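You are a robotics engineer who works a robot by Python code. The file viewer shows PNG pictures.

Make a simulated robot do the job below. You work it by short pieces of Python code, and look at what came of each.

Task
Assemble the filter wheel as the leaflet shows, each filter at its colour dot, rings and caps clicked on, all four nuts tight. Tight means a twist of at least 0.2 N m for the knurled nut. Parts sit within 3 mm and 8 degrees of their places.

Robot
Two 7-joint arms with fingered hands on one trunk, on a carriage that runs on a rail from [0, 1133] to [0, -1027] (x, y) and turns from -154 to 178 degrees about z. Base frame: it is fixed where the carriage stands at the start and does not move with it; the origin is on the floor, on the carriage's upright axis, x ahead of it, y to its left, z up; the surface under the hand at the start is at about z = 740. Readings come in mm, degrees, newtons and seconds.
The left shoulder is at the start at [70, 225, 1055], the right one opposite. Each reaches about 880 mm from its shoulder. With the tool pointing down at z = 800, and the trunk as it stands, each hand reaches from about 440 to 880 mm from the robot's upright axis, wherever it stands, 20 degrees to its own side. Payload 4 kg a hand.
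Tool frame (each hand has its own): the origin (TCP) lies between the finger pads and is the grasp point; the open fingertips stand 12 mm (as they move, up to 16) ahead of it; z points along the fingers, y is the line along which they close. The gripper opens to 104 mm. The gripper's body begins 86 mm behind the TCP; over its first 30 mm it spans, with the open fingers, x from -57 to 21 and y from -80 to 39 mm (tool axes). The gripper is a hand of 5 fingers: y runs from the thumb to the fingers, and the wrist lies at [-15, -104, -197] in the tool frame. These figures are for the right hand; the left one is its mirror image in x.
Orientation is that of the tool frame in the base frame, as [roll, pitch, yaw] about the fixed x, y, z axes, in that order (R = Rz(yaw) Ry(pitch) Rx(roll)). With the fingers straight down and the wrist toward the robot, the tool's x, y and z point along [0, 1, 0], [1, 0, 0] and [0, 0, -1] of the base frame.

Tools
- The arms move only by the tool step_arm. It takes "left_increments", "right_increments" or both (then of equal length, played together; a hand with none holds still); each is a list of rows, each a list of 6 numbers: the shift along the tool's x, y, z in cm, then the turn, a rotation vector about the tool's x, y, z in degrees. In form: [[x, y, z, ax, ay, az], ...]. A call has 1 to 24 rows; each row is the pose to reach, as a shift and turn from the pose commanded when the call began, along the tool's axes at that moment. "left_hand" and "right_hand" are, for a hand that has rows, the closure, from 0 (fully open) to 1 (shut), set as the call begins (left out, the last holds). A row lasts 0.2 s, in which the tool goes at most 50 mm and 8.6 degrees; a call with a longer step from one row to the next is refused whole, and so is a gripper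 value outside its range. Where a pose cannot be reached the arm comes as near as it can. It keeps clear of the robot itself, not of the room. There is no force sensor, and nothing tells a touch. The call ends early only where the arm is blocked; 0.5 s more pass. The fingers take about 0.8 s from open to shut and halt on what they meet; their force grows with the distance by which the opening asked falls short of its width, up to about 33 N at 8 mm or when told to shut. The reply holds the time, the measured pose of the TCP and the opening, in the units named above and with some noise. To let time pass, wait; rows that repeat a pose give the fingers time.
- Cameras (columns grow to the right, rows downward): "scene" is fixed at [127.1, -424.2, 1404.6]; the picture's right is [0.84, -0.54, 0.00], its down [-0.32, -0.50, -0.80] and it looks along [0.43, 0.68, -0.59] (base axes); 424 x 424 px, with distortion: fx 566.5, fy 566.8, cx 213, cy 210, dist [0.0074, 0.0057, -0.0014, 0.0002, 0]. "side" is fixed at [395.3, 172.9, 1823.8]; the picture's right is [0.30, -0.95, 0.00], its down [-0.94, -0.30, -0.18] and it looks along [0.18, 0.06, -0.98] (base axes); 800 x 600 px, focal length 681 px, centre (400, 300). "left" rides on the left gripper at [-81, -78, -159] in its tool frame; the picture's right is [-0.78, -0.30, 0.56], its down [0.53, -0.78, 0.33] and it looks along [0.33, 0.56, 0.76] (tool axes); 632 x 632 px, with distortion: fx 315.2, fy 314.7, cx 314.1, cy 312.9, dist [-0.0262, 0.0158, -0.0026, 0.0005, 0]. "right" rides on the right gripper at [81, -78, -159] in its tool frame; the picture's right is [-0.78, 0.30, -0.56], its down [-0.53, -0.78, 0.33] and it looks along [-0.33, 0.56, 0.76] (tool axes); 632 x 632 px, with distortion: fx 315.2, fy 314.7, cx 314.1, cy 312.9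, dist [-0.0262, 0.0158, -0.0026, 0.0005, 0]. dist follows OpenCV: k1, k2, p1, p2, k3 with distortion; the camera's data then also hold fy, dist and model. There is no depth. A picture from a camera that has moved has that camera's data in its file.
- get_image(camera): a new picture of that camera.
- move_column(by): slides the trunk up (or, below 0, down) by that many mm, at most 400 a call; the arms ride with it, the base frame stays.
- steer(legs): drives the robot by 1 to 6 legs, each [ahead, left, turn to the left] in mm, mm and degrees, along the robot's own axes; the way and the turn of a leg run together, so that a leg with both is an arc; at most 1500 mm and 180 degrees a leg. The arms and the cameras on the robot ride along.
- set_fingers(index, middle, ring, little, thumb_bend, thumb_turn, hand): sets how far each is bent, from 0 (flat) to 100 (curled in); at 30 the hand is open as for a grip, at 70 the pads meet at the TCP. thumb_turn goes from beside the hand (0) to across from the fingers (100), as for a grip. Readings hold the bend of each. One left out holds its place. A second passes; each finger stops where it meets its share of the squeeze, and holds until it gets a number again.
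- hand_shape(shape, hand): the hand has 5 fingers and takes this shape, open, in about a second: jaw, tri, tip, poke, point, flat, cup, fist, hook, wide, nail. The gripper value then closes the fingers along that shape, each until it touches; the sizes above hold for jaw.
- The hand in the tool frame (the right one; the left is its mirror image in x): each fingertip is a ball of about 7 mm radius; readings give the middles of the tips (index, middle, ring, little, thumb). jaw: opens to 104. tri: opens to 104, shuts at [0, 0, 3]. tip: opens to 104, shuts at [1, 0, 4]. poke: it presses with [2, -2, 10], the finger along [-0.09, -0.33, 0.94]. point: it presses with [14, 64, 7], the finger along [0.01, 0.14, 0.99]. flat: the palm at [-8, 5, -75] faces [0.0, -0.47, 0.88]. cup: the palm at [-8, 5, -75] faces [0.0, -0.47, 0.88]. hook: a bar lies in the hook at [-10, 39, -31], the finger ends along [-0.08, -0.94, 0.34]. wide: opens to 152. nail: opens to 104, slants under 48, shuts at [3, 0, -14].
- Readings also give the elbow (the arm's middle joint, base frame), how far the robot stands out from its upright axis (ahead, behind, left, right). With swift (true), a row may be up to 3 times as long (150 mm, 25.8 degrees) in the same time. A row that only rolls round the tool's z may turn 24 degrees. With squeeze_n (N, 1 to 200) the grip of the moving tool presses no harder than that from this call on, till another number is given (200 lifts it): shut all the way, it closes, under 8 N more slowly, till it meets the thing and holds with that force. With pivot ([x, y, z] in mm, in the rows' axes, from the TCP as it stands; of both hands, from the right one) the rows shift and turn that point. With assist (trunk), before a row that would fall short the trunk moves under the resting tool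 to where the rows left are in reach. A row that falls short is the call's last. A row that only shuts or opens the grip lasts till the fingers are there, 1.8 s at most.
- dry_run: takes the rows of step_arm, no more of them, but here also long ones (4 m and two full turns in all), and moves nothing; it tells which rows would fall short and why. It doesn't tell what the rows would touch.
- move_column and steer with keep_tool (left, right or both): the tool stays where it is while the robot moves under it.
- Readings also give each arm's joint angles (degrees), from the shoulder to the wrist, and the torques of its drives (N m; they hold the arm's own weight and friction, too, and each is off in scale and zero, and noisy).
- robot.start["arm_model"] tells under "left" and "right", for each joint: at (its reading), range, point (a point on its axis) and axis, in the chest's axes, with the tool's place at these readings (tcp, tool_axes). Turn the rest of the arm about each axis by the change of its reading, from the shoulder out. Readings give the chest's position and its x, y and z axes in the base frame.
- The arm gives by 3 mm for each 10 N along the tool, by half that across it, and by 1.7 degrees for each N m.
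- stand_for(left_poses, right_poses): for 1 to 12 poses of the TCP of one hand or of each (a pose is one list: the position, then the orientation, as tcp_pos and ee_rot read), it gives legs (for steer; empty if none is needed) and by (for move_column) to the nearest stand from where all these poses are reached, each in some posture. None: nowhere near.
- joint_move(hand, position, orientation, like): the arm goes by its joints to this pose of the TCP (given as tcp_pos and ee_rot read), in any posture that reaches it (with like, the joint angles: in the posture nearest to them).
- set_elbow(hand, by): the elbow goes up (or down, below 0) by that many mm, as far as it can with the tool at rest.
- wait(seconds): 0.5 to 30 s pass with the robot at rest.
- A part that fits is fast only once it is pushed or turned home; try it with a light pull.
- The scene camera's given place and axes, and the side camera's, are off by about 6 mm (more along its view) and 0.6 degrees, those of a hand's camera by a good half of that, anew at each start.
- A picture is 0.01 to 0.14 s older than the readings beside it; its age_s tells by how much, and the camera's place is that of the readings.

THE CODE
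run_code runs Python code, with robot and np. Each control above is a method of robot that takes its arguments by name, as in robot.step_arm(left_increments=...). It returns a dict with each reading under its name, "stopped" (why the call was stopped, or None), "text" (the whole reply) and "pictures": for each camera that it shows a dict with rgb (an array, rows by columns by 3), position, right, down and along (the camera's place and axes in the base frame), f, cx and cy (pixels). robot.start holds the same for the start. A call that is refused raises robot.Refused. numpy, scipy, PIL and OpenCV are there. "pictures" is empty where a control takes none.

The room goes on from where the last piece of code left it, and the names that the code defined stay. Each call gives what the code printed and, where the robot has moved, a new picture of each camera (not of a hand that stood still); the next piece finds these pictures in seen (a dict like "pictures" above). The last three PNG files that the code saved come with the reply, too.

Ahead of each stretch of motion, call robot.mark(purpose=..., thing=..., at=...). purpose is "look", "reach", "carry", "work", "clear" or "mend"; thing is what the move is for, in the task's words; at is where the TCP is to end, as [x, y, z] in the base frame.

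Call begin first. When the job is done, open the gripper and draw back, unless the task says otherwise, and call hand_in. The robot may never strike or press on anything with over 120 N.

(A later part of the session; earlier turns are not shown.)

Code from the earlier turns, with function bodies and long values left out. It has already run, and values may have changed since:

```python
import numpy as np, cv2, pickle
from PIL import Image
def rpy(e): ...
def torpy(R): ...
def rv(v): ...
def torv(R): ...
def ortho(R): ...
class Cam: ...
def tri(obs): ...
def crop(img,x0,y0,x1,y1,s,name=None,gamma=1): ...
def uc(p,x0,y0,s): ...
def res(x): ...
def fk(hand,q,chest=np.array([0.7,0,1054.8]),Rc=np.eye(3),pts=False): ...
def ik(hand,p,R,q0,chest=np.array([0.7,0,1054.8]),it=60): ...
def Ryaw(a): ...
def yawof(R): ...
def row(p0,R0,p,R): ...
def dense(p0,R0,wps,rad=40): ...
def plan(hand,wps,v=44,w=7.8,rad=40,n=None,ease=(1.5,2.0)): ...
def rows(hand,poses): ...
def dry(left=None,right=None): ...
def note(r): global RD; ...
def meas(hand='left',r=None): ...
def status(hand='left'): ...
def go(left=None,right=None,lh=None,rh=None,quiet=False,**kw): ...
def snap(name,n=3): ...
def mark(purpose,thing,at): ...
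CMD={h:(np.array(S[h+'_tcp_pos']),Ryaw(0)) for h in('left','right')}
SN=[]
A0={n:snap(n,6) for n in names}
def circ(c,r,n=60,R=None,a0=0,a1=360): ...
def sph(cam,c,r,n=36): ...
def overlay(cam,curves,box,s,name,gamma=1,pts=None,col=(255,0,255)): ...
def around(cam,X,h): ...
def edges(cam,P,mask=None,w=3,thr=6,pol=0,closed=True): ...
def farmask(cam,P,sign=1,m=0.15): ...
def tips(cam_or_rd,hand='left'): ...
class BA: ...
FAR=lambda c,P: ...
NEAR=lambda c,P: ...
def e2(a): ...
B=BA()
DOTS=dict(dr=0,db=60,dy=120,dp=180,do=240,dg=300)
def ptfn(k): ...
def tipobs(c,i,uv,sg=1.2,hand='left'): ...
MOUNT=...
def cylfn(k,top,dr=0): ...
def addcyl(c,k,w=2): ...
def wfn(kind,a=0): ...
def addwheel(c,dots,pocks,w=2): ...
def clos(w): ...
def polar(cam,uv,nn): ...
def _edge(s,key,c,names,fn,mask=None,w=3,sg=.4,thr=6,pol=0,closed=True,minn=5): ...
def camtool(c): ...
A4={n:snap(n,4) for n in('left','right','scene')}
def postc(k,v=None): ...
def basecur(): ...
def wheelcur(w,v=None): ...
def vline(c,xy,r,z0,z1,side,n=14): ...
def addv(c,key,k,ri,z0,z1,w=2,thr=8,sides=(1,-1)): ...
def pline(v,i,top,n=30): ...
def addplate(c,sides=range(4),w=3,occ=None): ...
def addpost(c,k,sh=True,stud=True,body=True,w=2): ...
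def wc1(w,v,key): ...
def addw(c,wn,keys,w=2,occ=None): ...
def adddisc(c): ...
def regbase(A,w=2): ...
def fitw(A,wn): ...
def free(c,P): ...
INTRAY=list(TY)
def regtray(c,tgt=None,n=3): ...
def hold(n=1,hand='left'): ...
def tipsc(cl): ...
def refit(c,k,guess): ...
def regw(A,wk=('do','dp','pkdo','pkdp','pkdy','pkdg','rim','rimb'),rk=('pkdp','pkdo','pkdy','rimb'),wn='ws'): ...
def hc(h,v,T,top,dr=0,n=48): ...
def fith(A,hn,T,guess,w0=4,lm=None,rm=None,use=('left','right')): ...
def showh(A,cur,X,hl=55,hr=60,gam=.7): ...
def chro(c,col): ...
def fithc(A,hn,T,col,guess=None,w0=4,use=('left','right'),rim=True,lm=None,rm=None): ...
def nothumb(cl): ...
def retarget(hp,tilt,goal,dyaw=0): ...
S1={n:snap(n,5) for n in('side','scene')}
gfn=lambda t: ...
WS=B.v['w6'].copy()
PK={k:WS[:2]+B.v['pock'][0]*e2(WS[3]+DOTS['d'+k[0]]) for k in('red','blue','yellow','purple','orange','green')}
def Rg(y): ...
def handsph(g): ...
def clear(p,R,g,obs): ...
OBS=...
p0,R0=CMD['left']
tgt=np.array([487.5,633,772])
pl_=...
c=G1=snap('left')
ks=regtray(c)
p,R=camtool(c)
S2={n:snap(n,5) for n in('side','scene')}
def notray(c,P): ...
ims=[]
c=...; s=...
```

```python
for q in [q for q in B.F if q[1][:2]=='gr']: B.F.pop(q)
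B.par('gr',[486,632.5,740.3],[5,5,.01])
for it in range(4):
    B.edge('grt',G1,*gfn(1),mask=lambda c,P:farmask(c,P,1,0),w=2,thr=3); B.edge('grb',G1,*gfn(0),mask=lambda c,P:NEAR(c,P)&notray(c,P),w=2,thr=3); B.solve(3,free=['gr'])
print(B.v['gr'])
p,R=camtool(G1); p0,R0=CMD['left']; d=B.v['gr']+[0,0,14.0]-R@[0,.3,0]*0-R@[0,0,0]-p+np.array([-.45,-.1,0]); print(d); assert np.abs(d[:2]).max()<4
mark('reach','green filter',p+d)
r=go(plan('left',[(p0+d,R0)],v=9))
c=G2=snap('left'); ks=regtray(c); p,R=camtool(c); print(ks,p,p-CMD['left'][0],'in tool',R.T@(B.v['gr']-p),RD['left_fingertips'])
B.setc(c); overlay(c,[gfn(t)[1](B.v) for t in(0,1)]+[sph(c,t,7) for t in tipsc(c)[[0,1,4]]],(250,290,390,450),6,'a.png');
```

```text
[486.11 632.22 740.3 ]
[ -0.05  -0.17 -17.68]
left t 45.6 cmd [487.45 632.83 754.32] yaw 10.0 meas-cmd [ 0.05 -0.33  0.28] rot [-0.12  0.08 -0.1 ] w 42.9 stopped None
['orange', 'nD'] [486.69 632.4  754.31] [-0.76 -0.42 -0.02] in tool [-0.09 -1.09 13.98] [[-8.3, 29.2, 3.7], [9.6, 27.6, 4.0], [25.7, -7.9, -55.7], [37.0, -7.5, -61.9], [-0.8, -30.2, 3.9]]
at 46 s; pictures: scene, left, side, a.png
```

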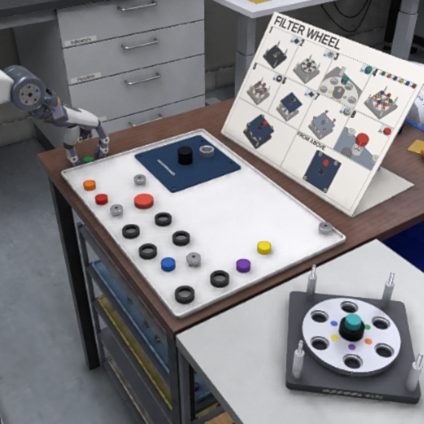

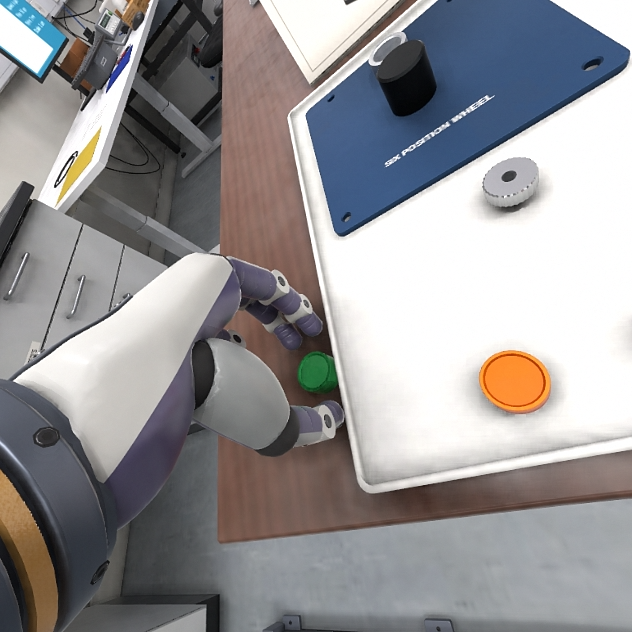

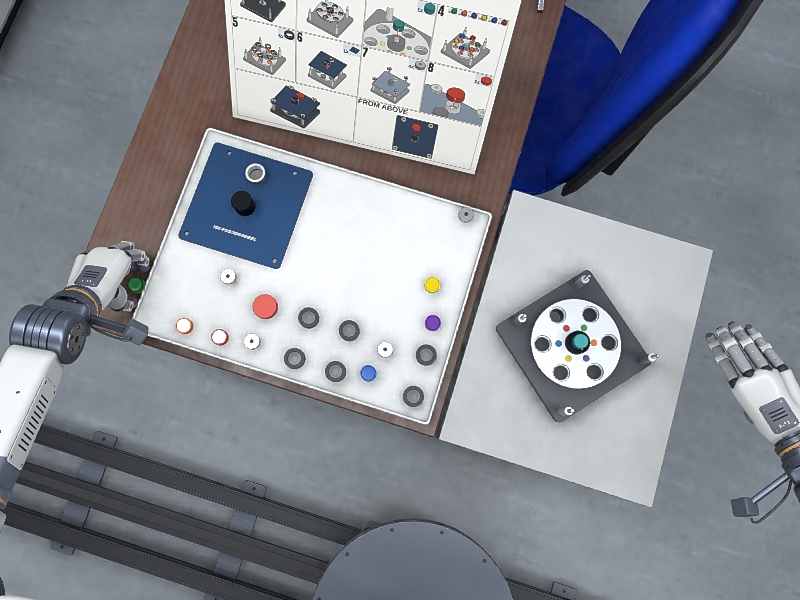

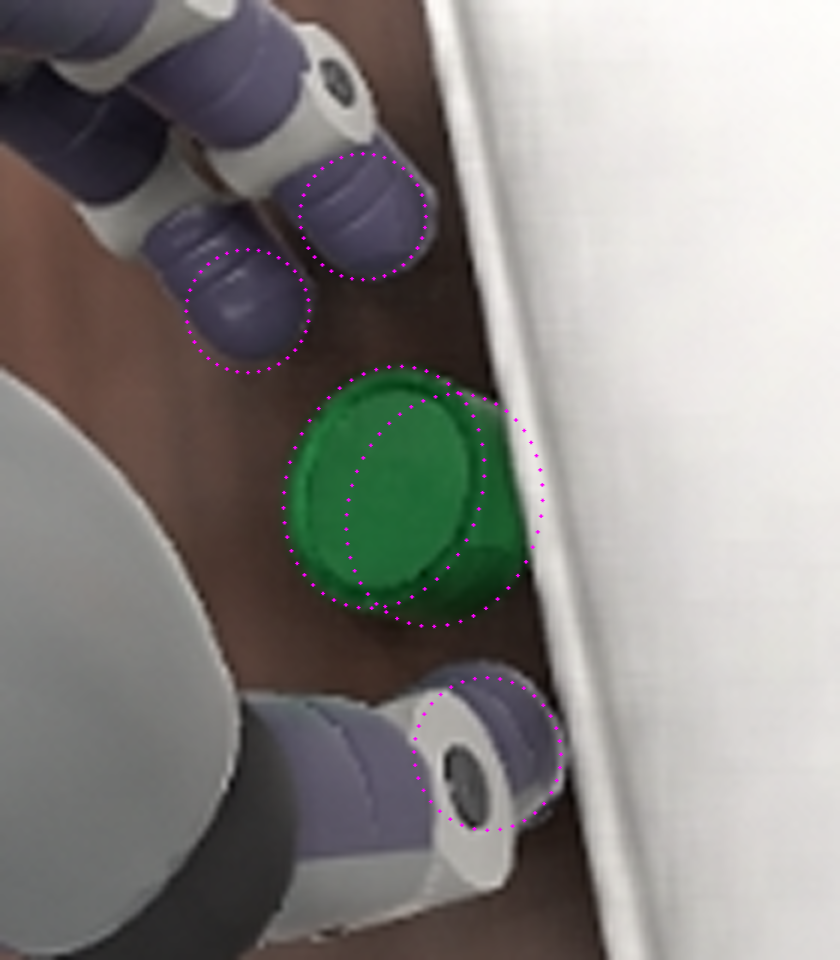

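```python
mark('reach','green filter',CMD['left'][0])
r=go(hold(1),lh=1,squeeze_n=8); print(RD['left_fingertips'])
c=G3=snap('left'); ks=regtray(c); p,R=camtool(c); print(p-CMD['left'][0],'in tool',R.T@(B.v['gr']-p))
B.setc(c); overlay(c,[gfn(t)[1](B.v) for t in(0,1)]+[sph(c,t,7) for t in tipsc(c)[[0,1,4]]],(260,310,370,430),7,'a.png',.7);
```

```text
left t 47.3 cmd [487.45 632.83 754.32] yaw 10.0 meas-cmd [ 0.05 -0.33  0.38] rot [-0.12  0.08 -0.1 ] w 19.4 stopped None
[[-9.6, 15.4, 4.1], [8.3, 16.2, 2.9], [24.7, -7.4, -60.1], [35.9, -7.0, -65.5], [0.8, -18.1, 3.2]]
[-0.82 -0.38 -0.  ] in tool [-0.14 -1.05 13.99]
at 47 s; pictures: scene, left, side, a.png
```

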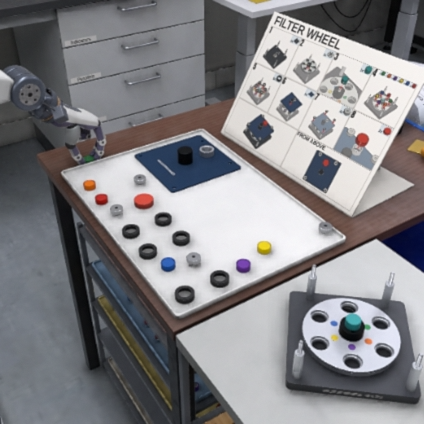

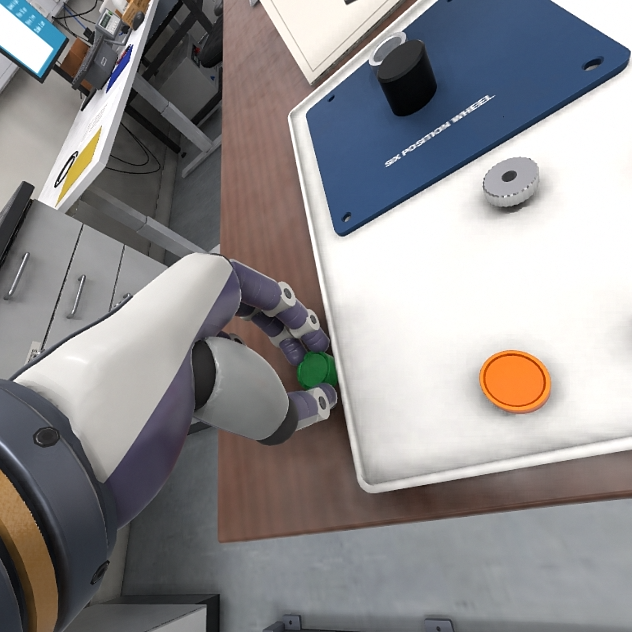

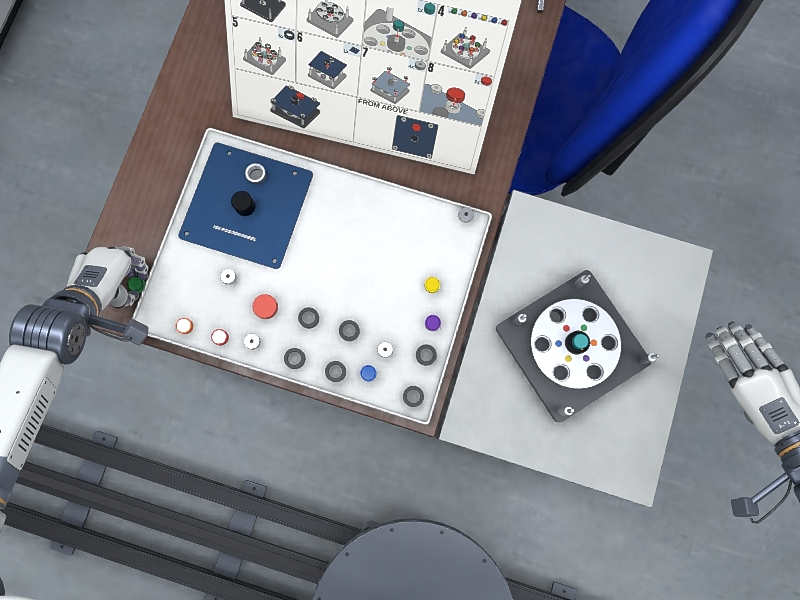

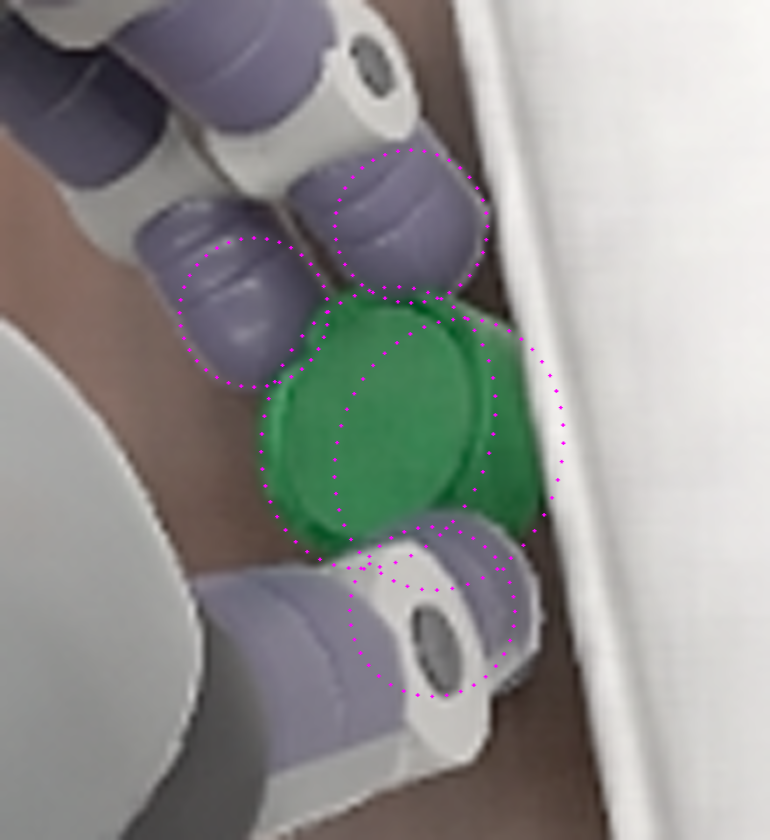

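```python
p0,R0=CMD['left']
mark('carry','green filter',np.r_[PK['green'],786])
r=go(plan('left',[(p0+[0,0,35],R0)],v=16,ease=(2,1))); print(RD['left_fingertips'])
c=G4=snap('left'); ks=regtray(c); p,R=camtool(c); B.setc(c)
o=p+R@[0,-.5,14]; overlay(c,[circ(o+[0,0,t*11.4],12.65) for t in(0,1)]+[sph(c,t,7) for t in tipsc(c)[[0,1,4]]],(260,310,370,430),7,'a.png',.7);
```

```text
left t 48.6 cmd [487.45 632.83 789.32] yaw 10.0 meas-cmd [0.25 1.17 0.78] rot [ 0.02 -0.1  -0.1 ] w 19.3 stopped None
[[-9.6, 15.4, 4.1], [9.5, 14.9, 4.5], [25.1, -4.0, -66.0], [36.7, -4.8, -70.6], [0.8, -18.1, 3.2]]
at 49 s; pictures: scene, left, side, a.png
```

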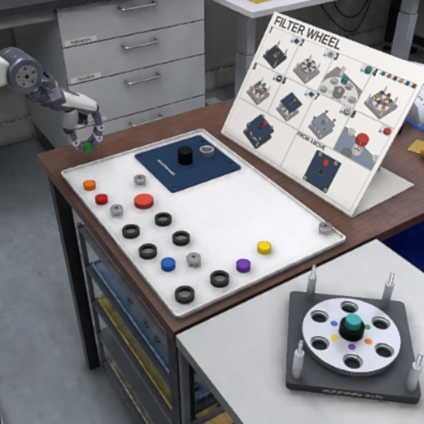

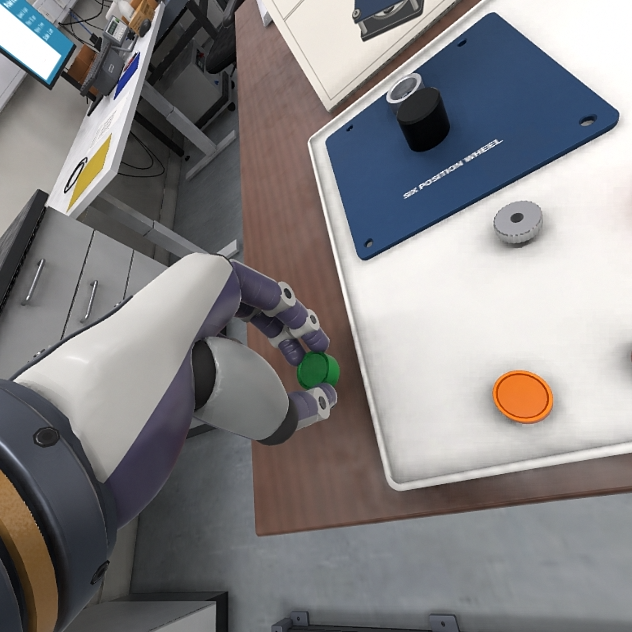

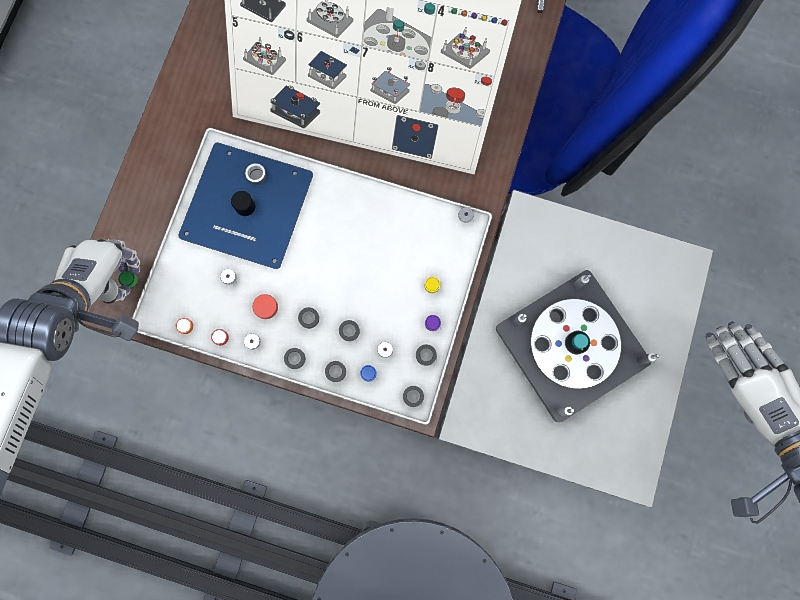

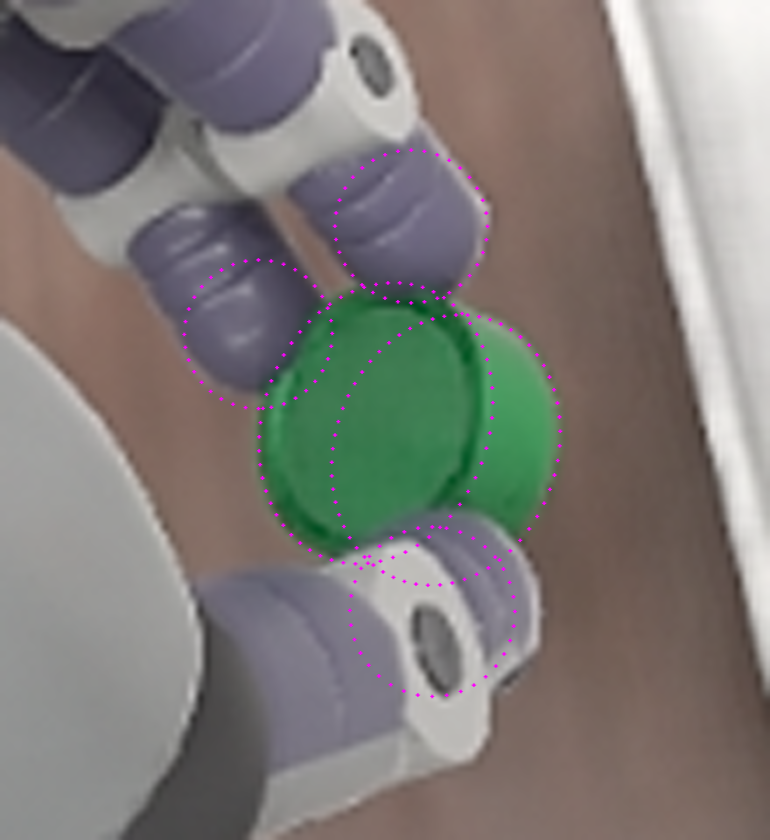

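```python
PLACED={}
def obs(skip=None): return OBS+[(j,PK[j],r,z) for j,(r,z) in PLACED.items() if j!=skip]
def pathclear(pl_,g,skip=None,held=None):
    P=[CMD['left']]+pl_; out=(99,'')
    for (a,Ra),(b,Rb) in zip(P[:-1],P[1:]):
        for t in(.25,.5,.75,1):
            p=a+(b-a)*t+BOFF; out=min(out,clear(p,Rb,g,obs(skip)))
            if held:
                for nm,xy,r,zt in obs(skip):
                    dr=np.linalg.norm(p[:2]-xy)-r-held; dz=p[2]-14.5-zt; out=min(out,(round(max(dr,dz),1),'held-'+nm))
    return out
BOFF=np.array([-1.3,-.4,-.4])
def carry(k,yaw,zt,thing,g=18,held=12.7,v=42,intool=(0,-.3,0)):
    p0,R0=CMD['left']; tgt=np.r_[PK[k],zt]-Rg(yaw)@np.array(intool)-BOFF; y0=yawof(R0)
    f=(p0[1]-75)/(p0[1]-tgt[1]); mid=p0+(tgt-p0)*f; mid[2]=858
    w=[(np.r_[p0[:2],max(p0[2]+15,800)],Rg(y0+(yaw-y0)*.05)),(mid,Rg(y0+(yaw-y0)*f*.95)),(np.r_[tgt[:2],862],Rg(yaw)),(tgt,Rg(yaw))]
    pl_=plan('left',w,v=v,rad=[30,50,28],ease=(2,3))
    cl=pathclear(pl_,g,k,held); t=dry(pl_); print(len(pl_),cl,t[:160] if 'short' in t else ''); assert 'short' not in t and cl[0]>2
    mark('carry',thing,tgt); return go(pl_)
COL=dict(green=(40,150,60),orange=(240,120,30),purple=(120,50,170),yellow=(240,210,30),blue=(40,100,210),red=(210,40,40))
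def wkeys():
    return ['d'+k[0] for k in PK]+['pkd'+k[0] for k in PK if k not in PLACED]+['rim','rimb']
def visw(c,P):
    # not hidden by hub, cap or placed parts
    ok=np.ones(len(P),bool); d=c.p-P
    for nm,xy,r,zt in obs():
        t=np.clip(((xy-P[:,:2])*d[:,:2]).sum(1)/(d[:,:2]**2).sum(1),0,np.maximum((zt-P[:,2])/d[:,2],0)); q=P+d*t[:,None]
        ok&=~((np.linalg.norm(q[:,:2]-xy,axis=1)<r+.7)&(t>1e-4))
    return ok
def regw(A,skip=()):
    ids=[c.id for c in A.values()]
    for it in range(3):
        w=4 if it==0 else 2
        m=nothumb(A['left']) if 'left' in A else (lambda c,P:True)
        for n in('left','right'):
            if n not in A: continue
            c=A[n]
            if n=='right': addplate(c,[2,3],w); addpost(c,'p3',sh=False,w=w)
            else: addplate(c,[0,1,2,3],w,occ=lambda c,P:free(c,P)&visw(c,P)&(np.linalg.norm((P+(c.p-P)*((771-P[:,2])/(c.p[2]-P[:,2]))[:,None])[:,:2]-WS[:2],axis=1)>72))
            for k in wkeys():
                if k in skip or (n=='right' and k=='rim'): continue
                B.edge('ws'+k,c,['ws','whg','pock','wth'],lambda v,k=k:wc1(v['ws'],v,k),mask=lambda c,P,k=k:free(c,P)&visw(c,P)&m(c,P)&({'rim':FAR,'rimb':NEAR}[k](c,P) if k[:3]=='rim' else True),w=w,thr=9,sg=.4 if n=='left' else .7)
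        B.solve(3,free=['c%d'%i for i in ids],keys=lambda k:k[0] in ids)
def fitp(A,T,guess,use=('left','right'),lev=4,wr=.7):
    hn='h%d_'%A['left'].id; B.par(hn,guess,[3,3,1.5,lev,lev]); ids=[c.id for c in A.values()]; m=nothumb(A['left'])
    for it in range(4):
        w=3 if it<2 else 2
        for n in use:
            c=A[n]; sg=.4 if n=='left' else wr
            B.edge(hn+'t',c,[hn,T],lambda v:hc(v[hn],v,T,1,-.1),mask=lambda c,P:FAR(c,P)&m(c,P)&visw(c,P),w=w,thr=4,sg=sg)
            B.edge(hn+'b',c,[hn,T],lambda v:hc(v[hn],v,T,0),mask=lambda c,P:NEAR(c,P)&m(c,P)&visw(c,P),w=w,thr=4,sg=sg)
            B.edge(hn+'n',c,[hn,T],lambda v:hc(v[hn],v,T,1,-.1),mask=lambda c,P:farmask(c,P,-1,.3)&m(c,P)&visw(c,P),w=1.5,thr=3,sg=sg*2)
        B.solve(3,free=[hn],keys=lambda k:k[0] in ids and k[1].startswith(hn))
    return B.v[hn].copy(),B.sd[hn]
def hover(k,T,dz=14):
    global AH
    AH={n:snap(n,3) for n in('left','right')}; regw(AH,skip=['pkd'+k[0]]); p,R=camtool(AH['left'])
    h,sd=fitp(AH,T,np.r_[p+R@[0,-.4,dz],0,0]); print('tool',p,p-CMD['left'][0]); print('held',h,'+-',sd,'off pocket',h[:2]-PK[k],'in tool',R.T@(h[:3]-p))
    showh(AH,[hc(h,B.v,T,t) for t in(0,1)]+[wc1(WS,B.v,'pkd'+k[0])],h[:3]+[0,0,3],42,42); return h
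r=carry('green',-52,790.6,'green filter'); h=hover('green','filt')
```

```text
22 (np.float64(11.4), 'p2s') 
left t 53.4 cmd [657.47 -73.41 791.01] yaw -52.0 meas-cmd [-1.37 -1.49  0.79] rot [-0.08 -0.06 -0.1 ] w 19.2 stopped None
Traceback (most recent call last):
  File "code46", line 58, in hover
    AH={n:snap(n,3) for n in('left','right')}; regw(AH,skip=['pkd'+k[0]]); p,R=camtool(AH['left'])
                                               ~~~~^^^^^^^^^^^^^^^^^^^^^^
  File "code46", line 35, in regw
    m=nothumb(A['left']) if 'left' in A else (lambda c,P:True)
      ~~~~~~~^^^^^^^^^^^
  File "code33", line 22, in nothumb
    T=tipsc(cl); p,R=camtool(cl); S_=[(T[4],8.3),(T[4]+R@[0,-3,-8],8.3),(T[4]+R@[0,-6,-16],9),(T[0],7.3),(T[0]+R@[0,3,-8],7.3),(T[1],7.3)]
  File "code29", line 3, in tipsc
    p,R=camtool(cl); return np.array(cl.rd['left_fingertips'])@R.T+p
        ~~~~~~~^^^^
KeyError: 'c52'
at 53 s; pictures: scene, left, side
```

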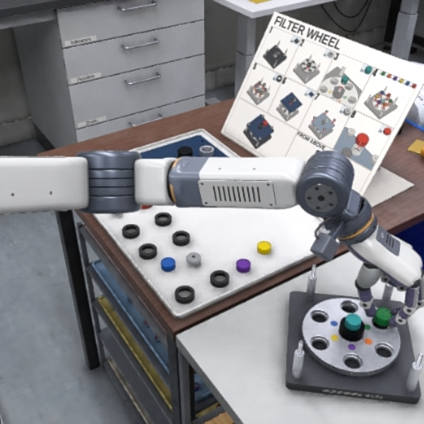

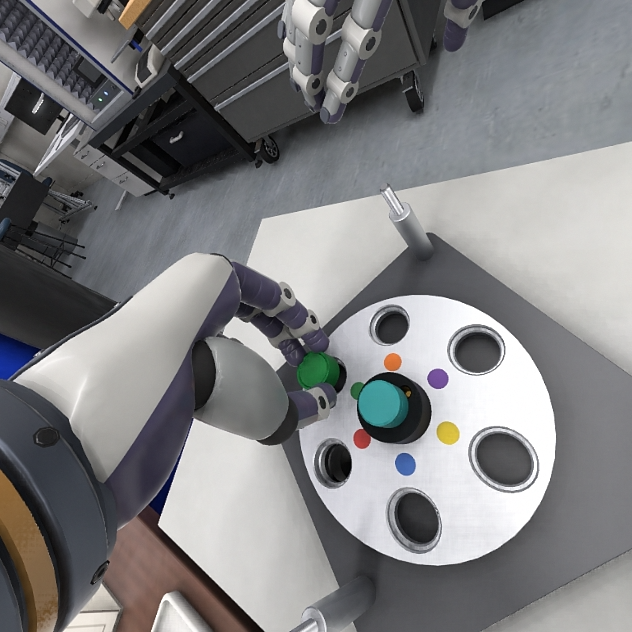

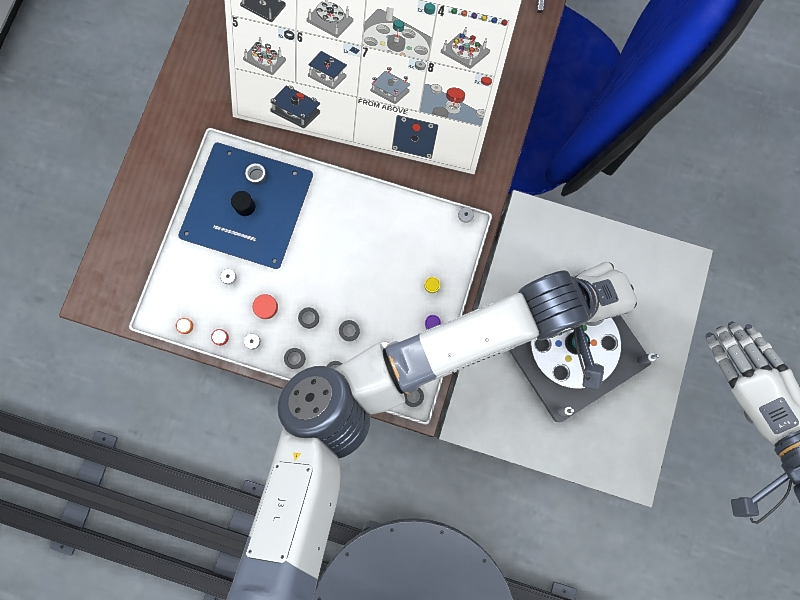

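```python
def camtool(c):
    B.camp(c); pm,Rm=MOUNT[c.name]; d=B.v['c%d'%c.id]; R=c.R0@rv(d[3:])@Rm.T; return c.p0+c.R0@d[:3]-R@pm,R
def regw(A,skip=()):
    global WS
    ids=[c.id for c in A.values()]; wn='ws%d'%ids[0]; B.par(wn,WS,[.25,.25,.1,1,.1,.1],np.r_[604.75,-63.35,771.55,WS[3],0,0])
    for i in ids:
        if SN[i].name in('left','right'): B.par('c%d'%i,np.zeros(6),[1,1,1,.1,.1,.1])
    for it in range(3):
        w=4 if it==0 else 2
        m=nothumb(A['left']) if 'left' in A else (lambda c,P:True)
        for n in('left','right'):
            if n not in A: continue
            c=A[n]
            if n=='right': addplate(c,[2,3],w); addpost(c,'p3',sh=False,w=w)
            else: addplate(c,[0,1,2,3],w,occ=lambda c,P:free(c,P)&visw(c,P)&(np.linalg.norm((P+(c.p-P)*((771-P[:,2])/(c.p[2]-P[:,2]))[:,None])[:,:2]-WS[:2],axis=1)>72))
            for k in wkeys():
                if k in skip or (n=='right' and k=='rim'): continue
                B.edge('ws'+k,c,[wn,'whg','pock','wth'],lambda v,k=k:wc1(v[wn],v,k),mask=lambda c,P,k=k:free(c,P)&visw(c,P)&m(c,P)&({'rim':FAR,'rimb':NEAR}[k](c,P) if k[:3]=='rim' else True),w=w,thr=9,sg=.4 if n=='left' else .7)
        B.solve(3,free=[wn]+['c%d'%i for i in ids],keys=lambda k:k[0] in ids)
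    WS=B.v[wn].copy(); print('wheel',WS)
    for k in PK: PK[k]=WS[:2]+B.v['pock'][0]*e2(WS[3]+DOTS['d'+k[0]])
h=hover('green','filt')
c=B.setc(AH['left']); overlay(c,[wc1(WS,B.v,k) for k in wkeys()],(270,280,570,580),3,'b.png');
```

```text
wheel [604.82 -63.1  771.89  48.8   -0.17   0.15]
tool [656.36 -73.9  792.04] [-1.11 -0.49  1.03]
held [656.46 -73.92 778.38   1.72   1.16] +- [0.23 0.2  0.22 1.23 0.83] off pocket [ 0.5  -0.69] in tool [ 0.1  -0.41 13.65]
at 53 s; pictures: a.png, b.png
```

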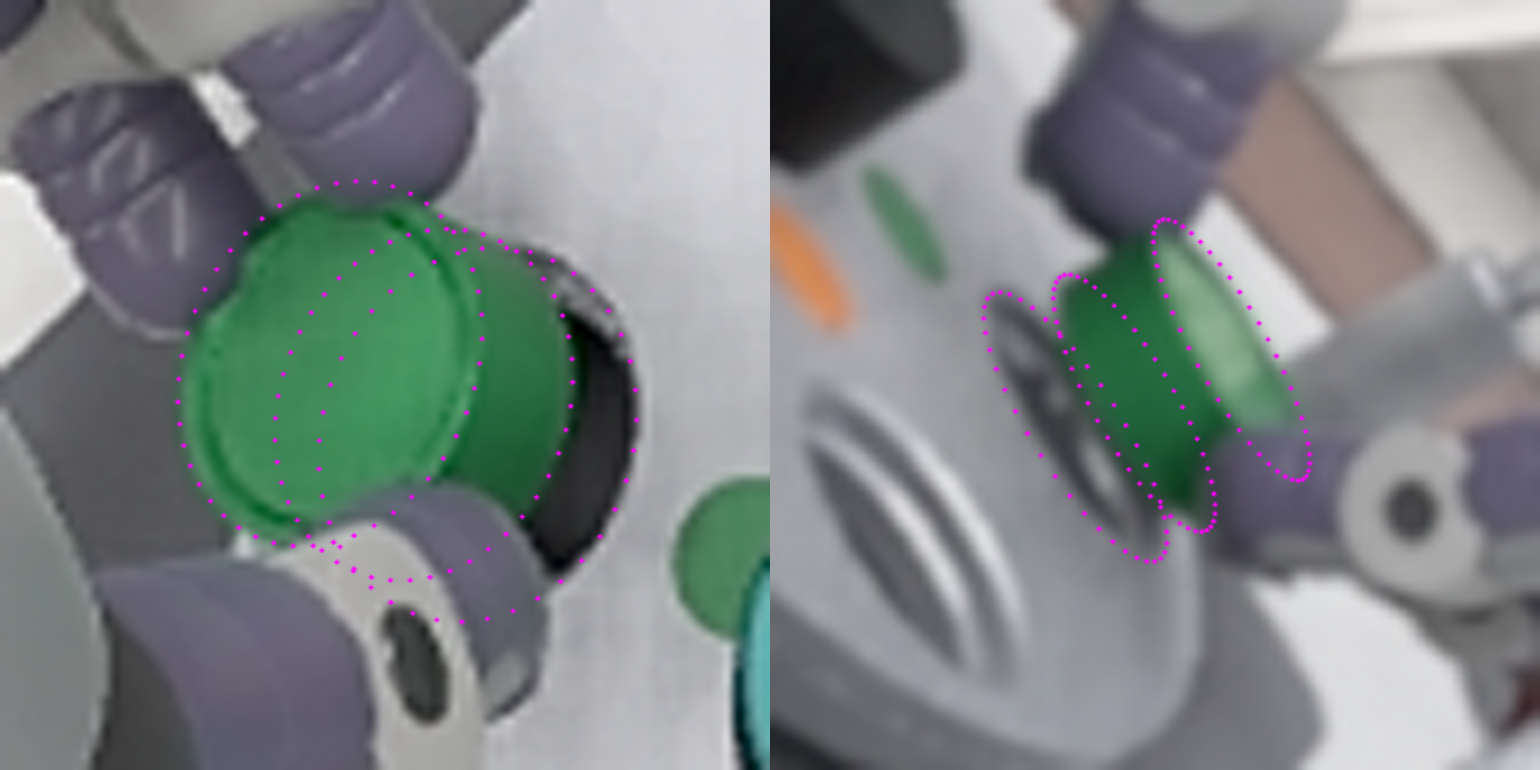

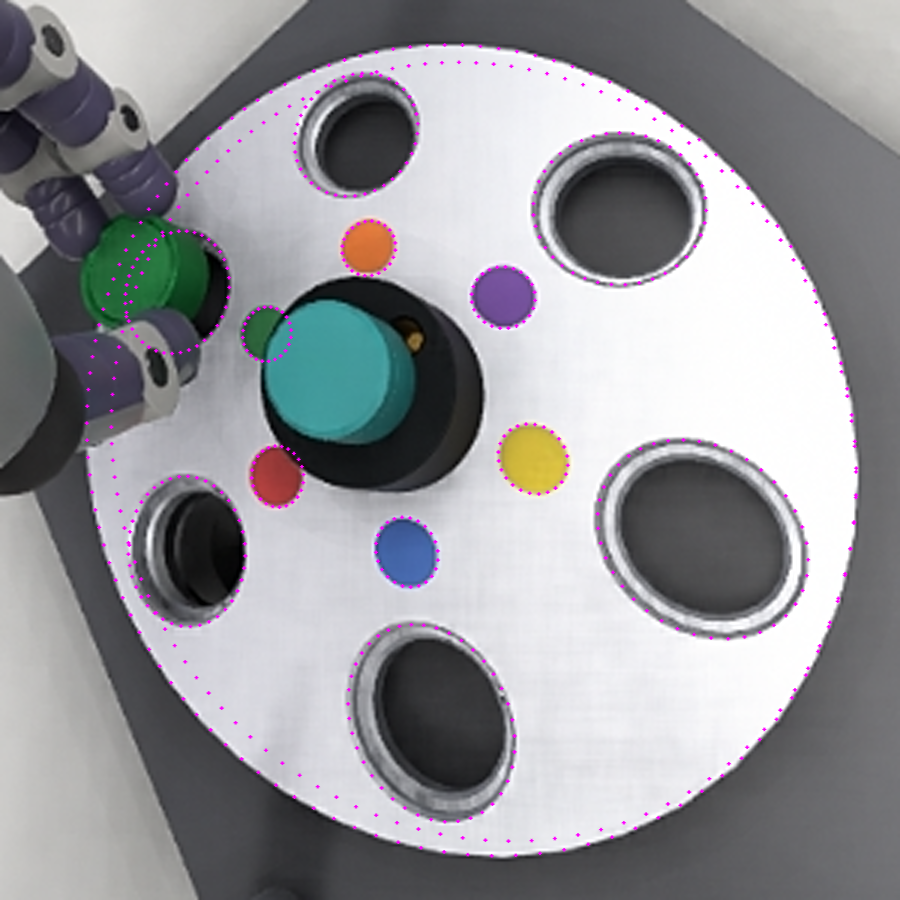

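```python
def setdown(k,h,zb,thing,tk=.7,pre=2.0):
    tl=np.clip(h[3:5]*tk,-5,5); assert np.abs(h[:2]-PK[k]).max()<5
    a=retarget(h[:3],tl,np.r_[PK[k],min(h[2],pre)]); b=retarget(h[:3],tl,np.r_[PK[k],zb])
    n=int(np.ceil((a[0][2]-b[0][2])/2.6))
    mark('carry',thing,b[0]); return go([a]+[(a[0]+(b[0]-a[0])*t,a[1]) for t in np.linspace(0,1,n+1)[1:]])
r=setdown('green',h,769.8,'green filter',pre=775); h=hover('green','filt',13.6)
```

```text
left t 54.4 cmd [656.79 -72.45 782.43] yaw -52.0 meas-cmd [-1.49 -0.15  2.67] rot [ 0.06  0.17 -0.1 ] w 17.3 stopped None
wheel [604.86 -63.05 771.92  48.82  -0.2    0.16]
tool [655.2  -72.67 785.62] [-1.59 -0.21  3.19]
held [654.59 -73.5  771.85  -1.08   0.9 ] +- [0.22 0.21 0.2  1.17 0.88] off pocket [-1.42 -0.34] in tool [-0.92 -0.48 13.77]
at 54 s; pictures: scene, left, side, a.png
```

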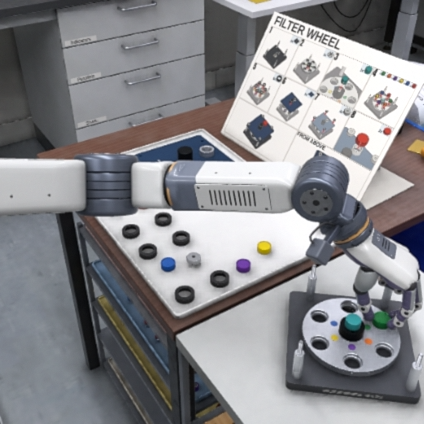

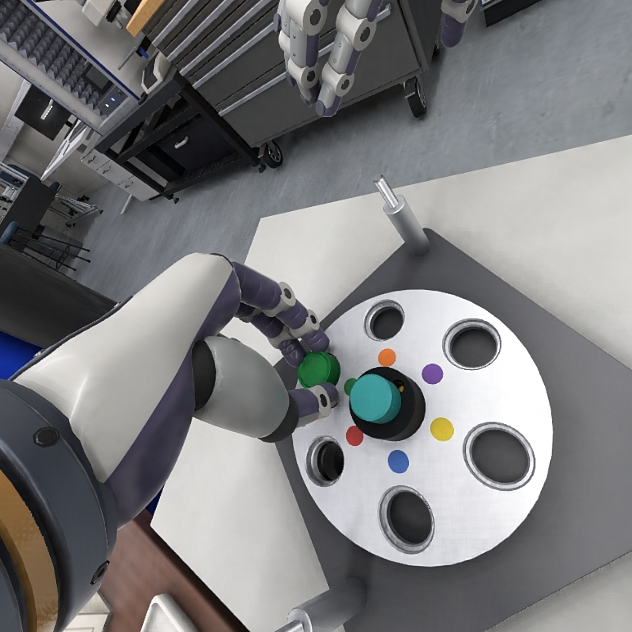

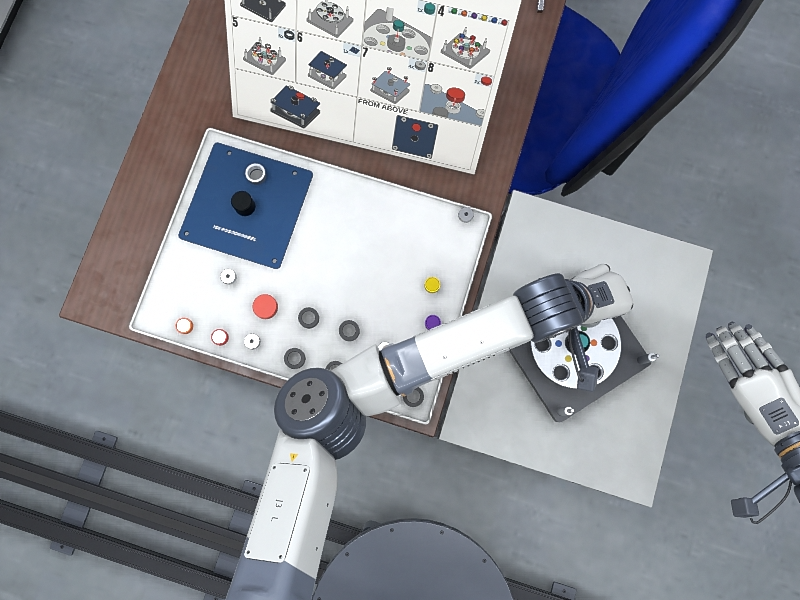

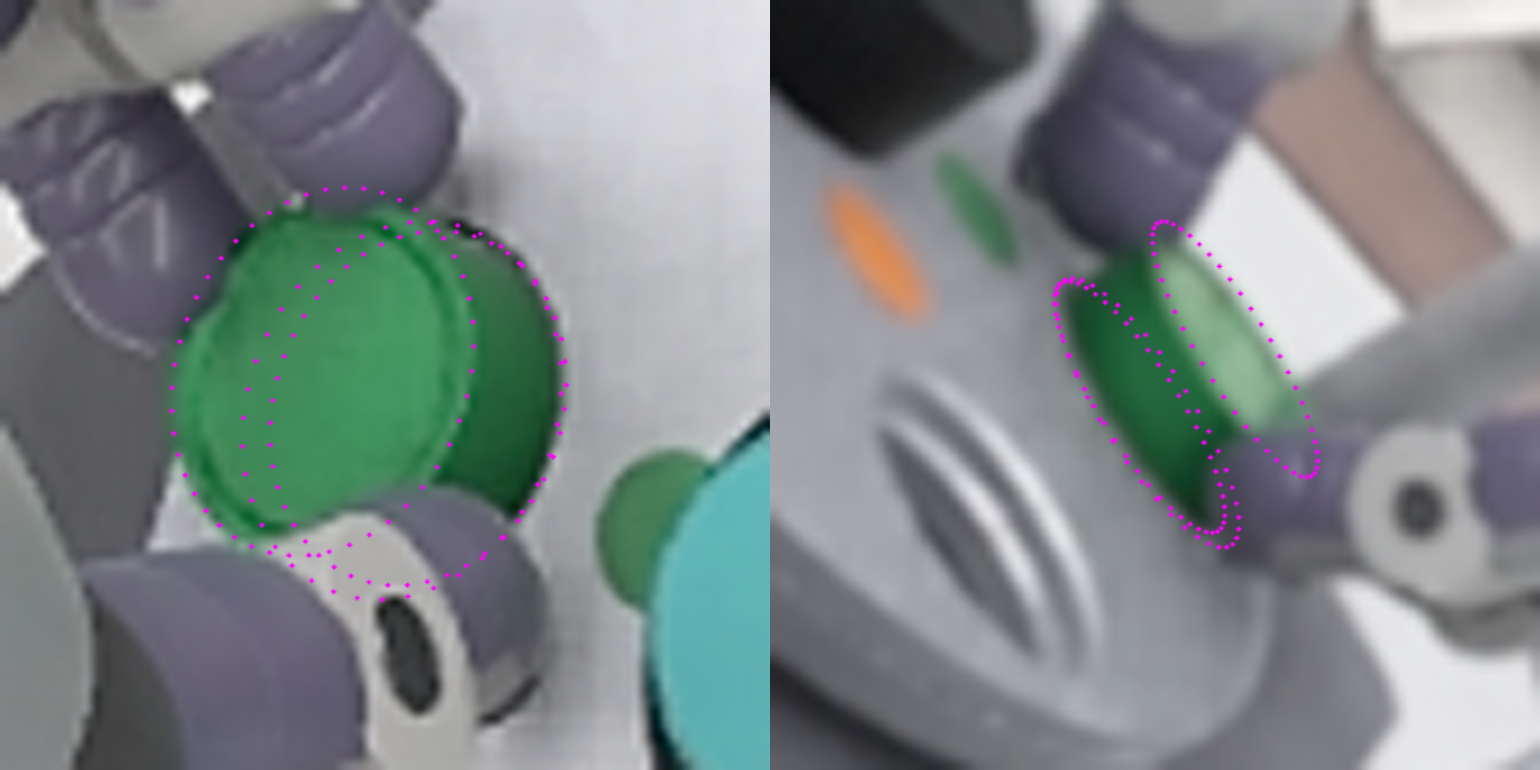

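```python
p0,R0=CMD['left']; d=np.array([1.05,0,0])
r=go([(p0+d*.6+[0,0,2.2],R0),(p0+d+[0,0,2.2],R0),(p0+d+[0,0,.3],R0)]); h=hover('green','filt',13.6)
```

```text
left t 55.3 cmd [657.84 -72.45 782.73] yaw -52.0 meas-cmd [-2.14 -0.45  2.27] rot [ 0.07  0.31 -0.1 ] w 18.1 stopped None
wheel [604.87 -63.09 771.93  48.8   -0.17   0.17]
tool [655.59 -73.1  785.47] [-2.25 -0.64  2.75]
held [654.71 -73.81 771.9   -1.66   0.89] +- [0.22 0.2  0.2  1.16 0.88] off pocket [-1.3  -0.59] in tool [-1.06 -0.72 13.56]
at 55 s; pictures: scene, side, a.png
```

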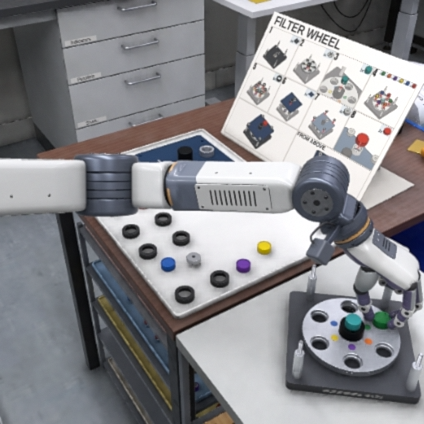

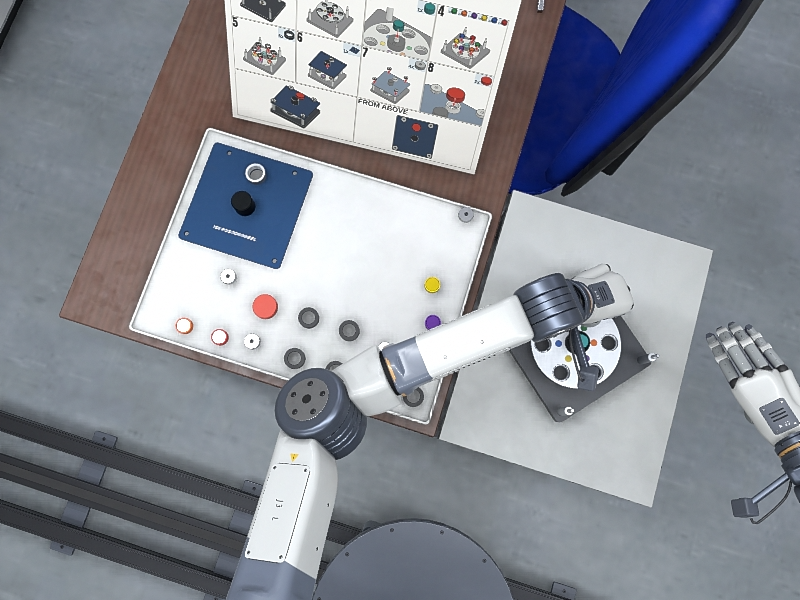

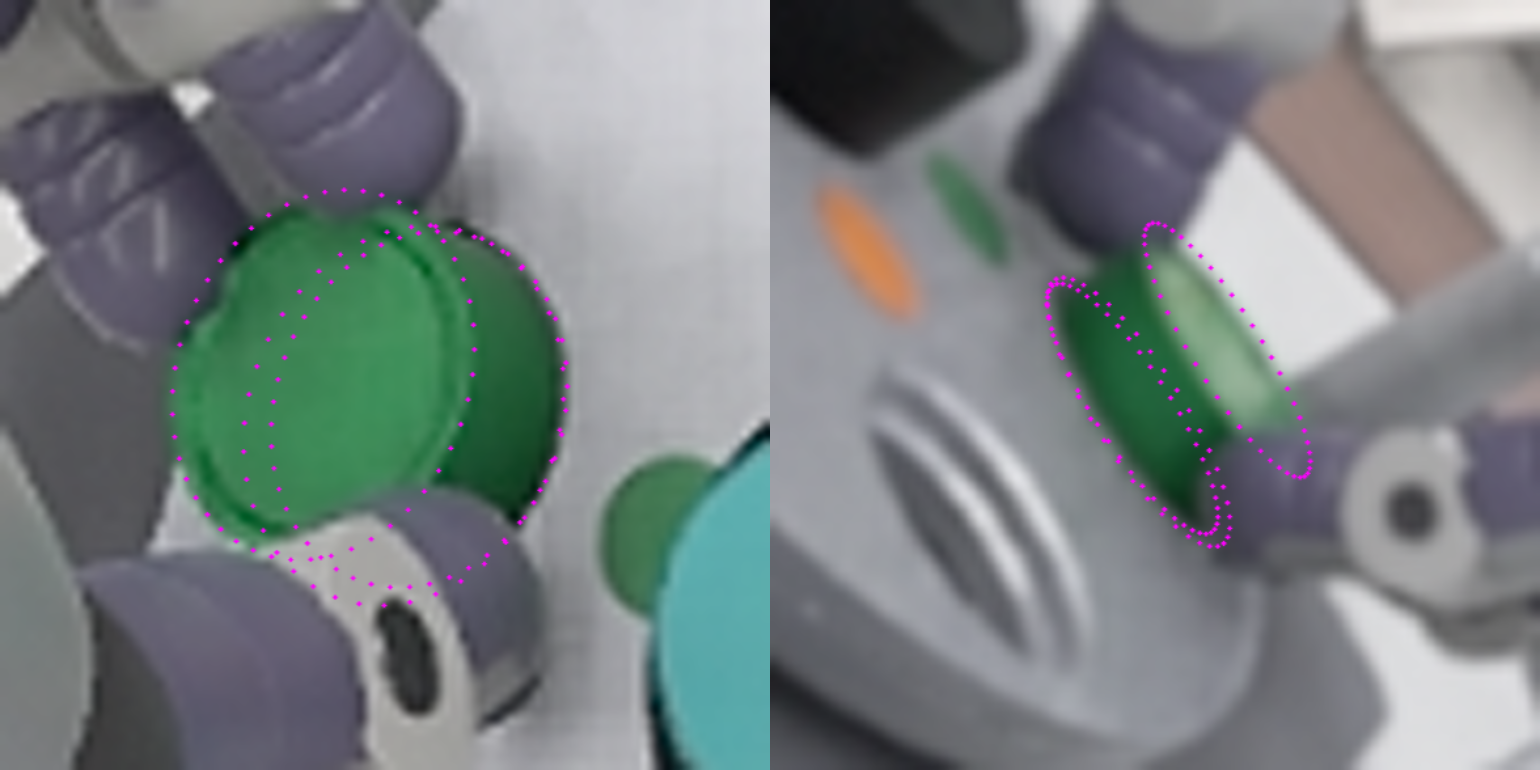

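```python
Ls=[c for c in SN if c.name=='left'][-3:]; Rs=[c for c in SN if c.name=='right'][-3:]
Image.fromarray(np.hstack([crop(c.rgb,287,335,352,415,8,None,.7) for c in Ls])).save('a.png')
u=B.setc(Rs[-1]).proj(np.r_[PK['green'],778]).astype(int)
Image.fromarray(np.hstack([crop(c.rgb,u[0]-30,u[1]-35,u[0]+25,u[1]+35,9,None,.7) for c in Rs])).save('b.png')
```

```text
at 55 s; pictures: a.png, b.png
```

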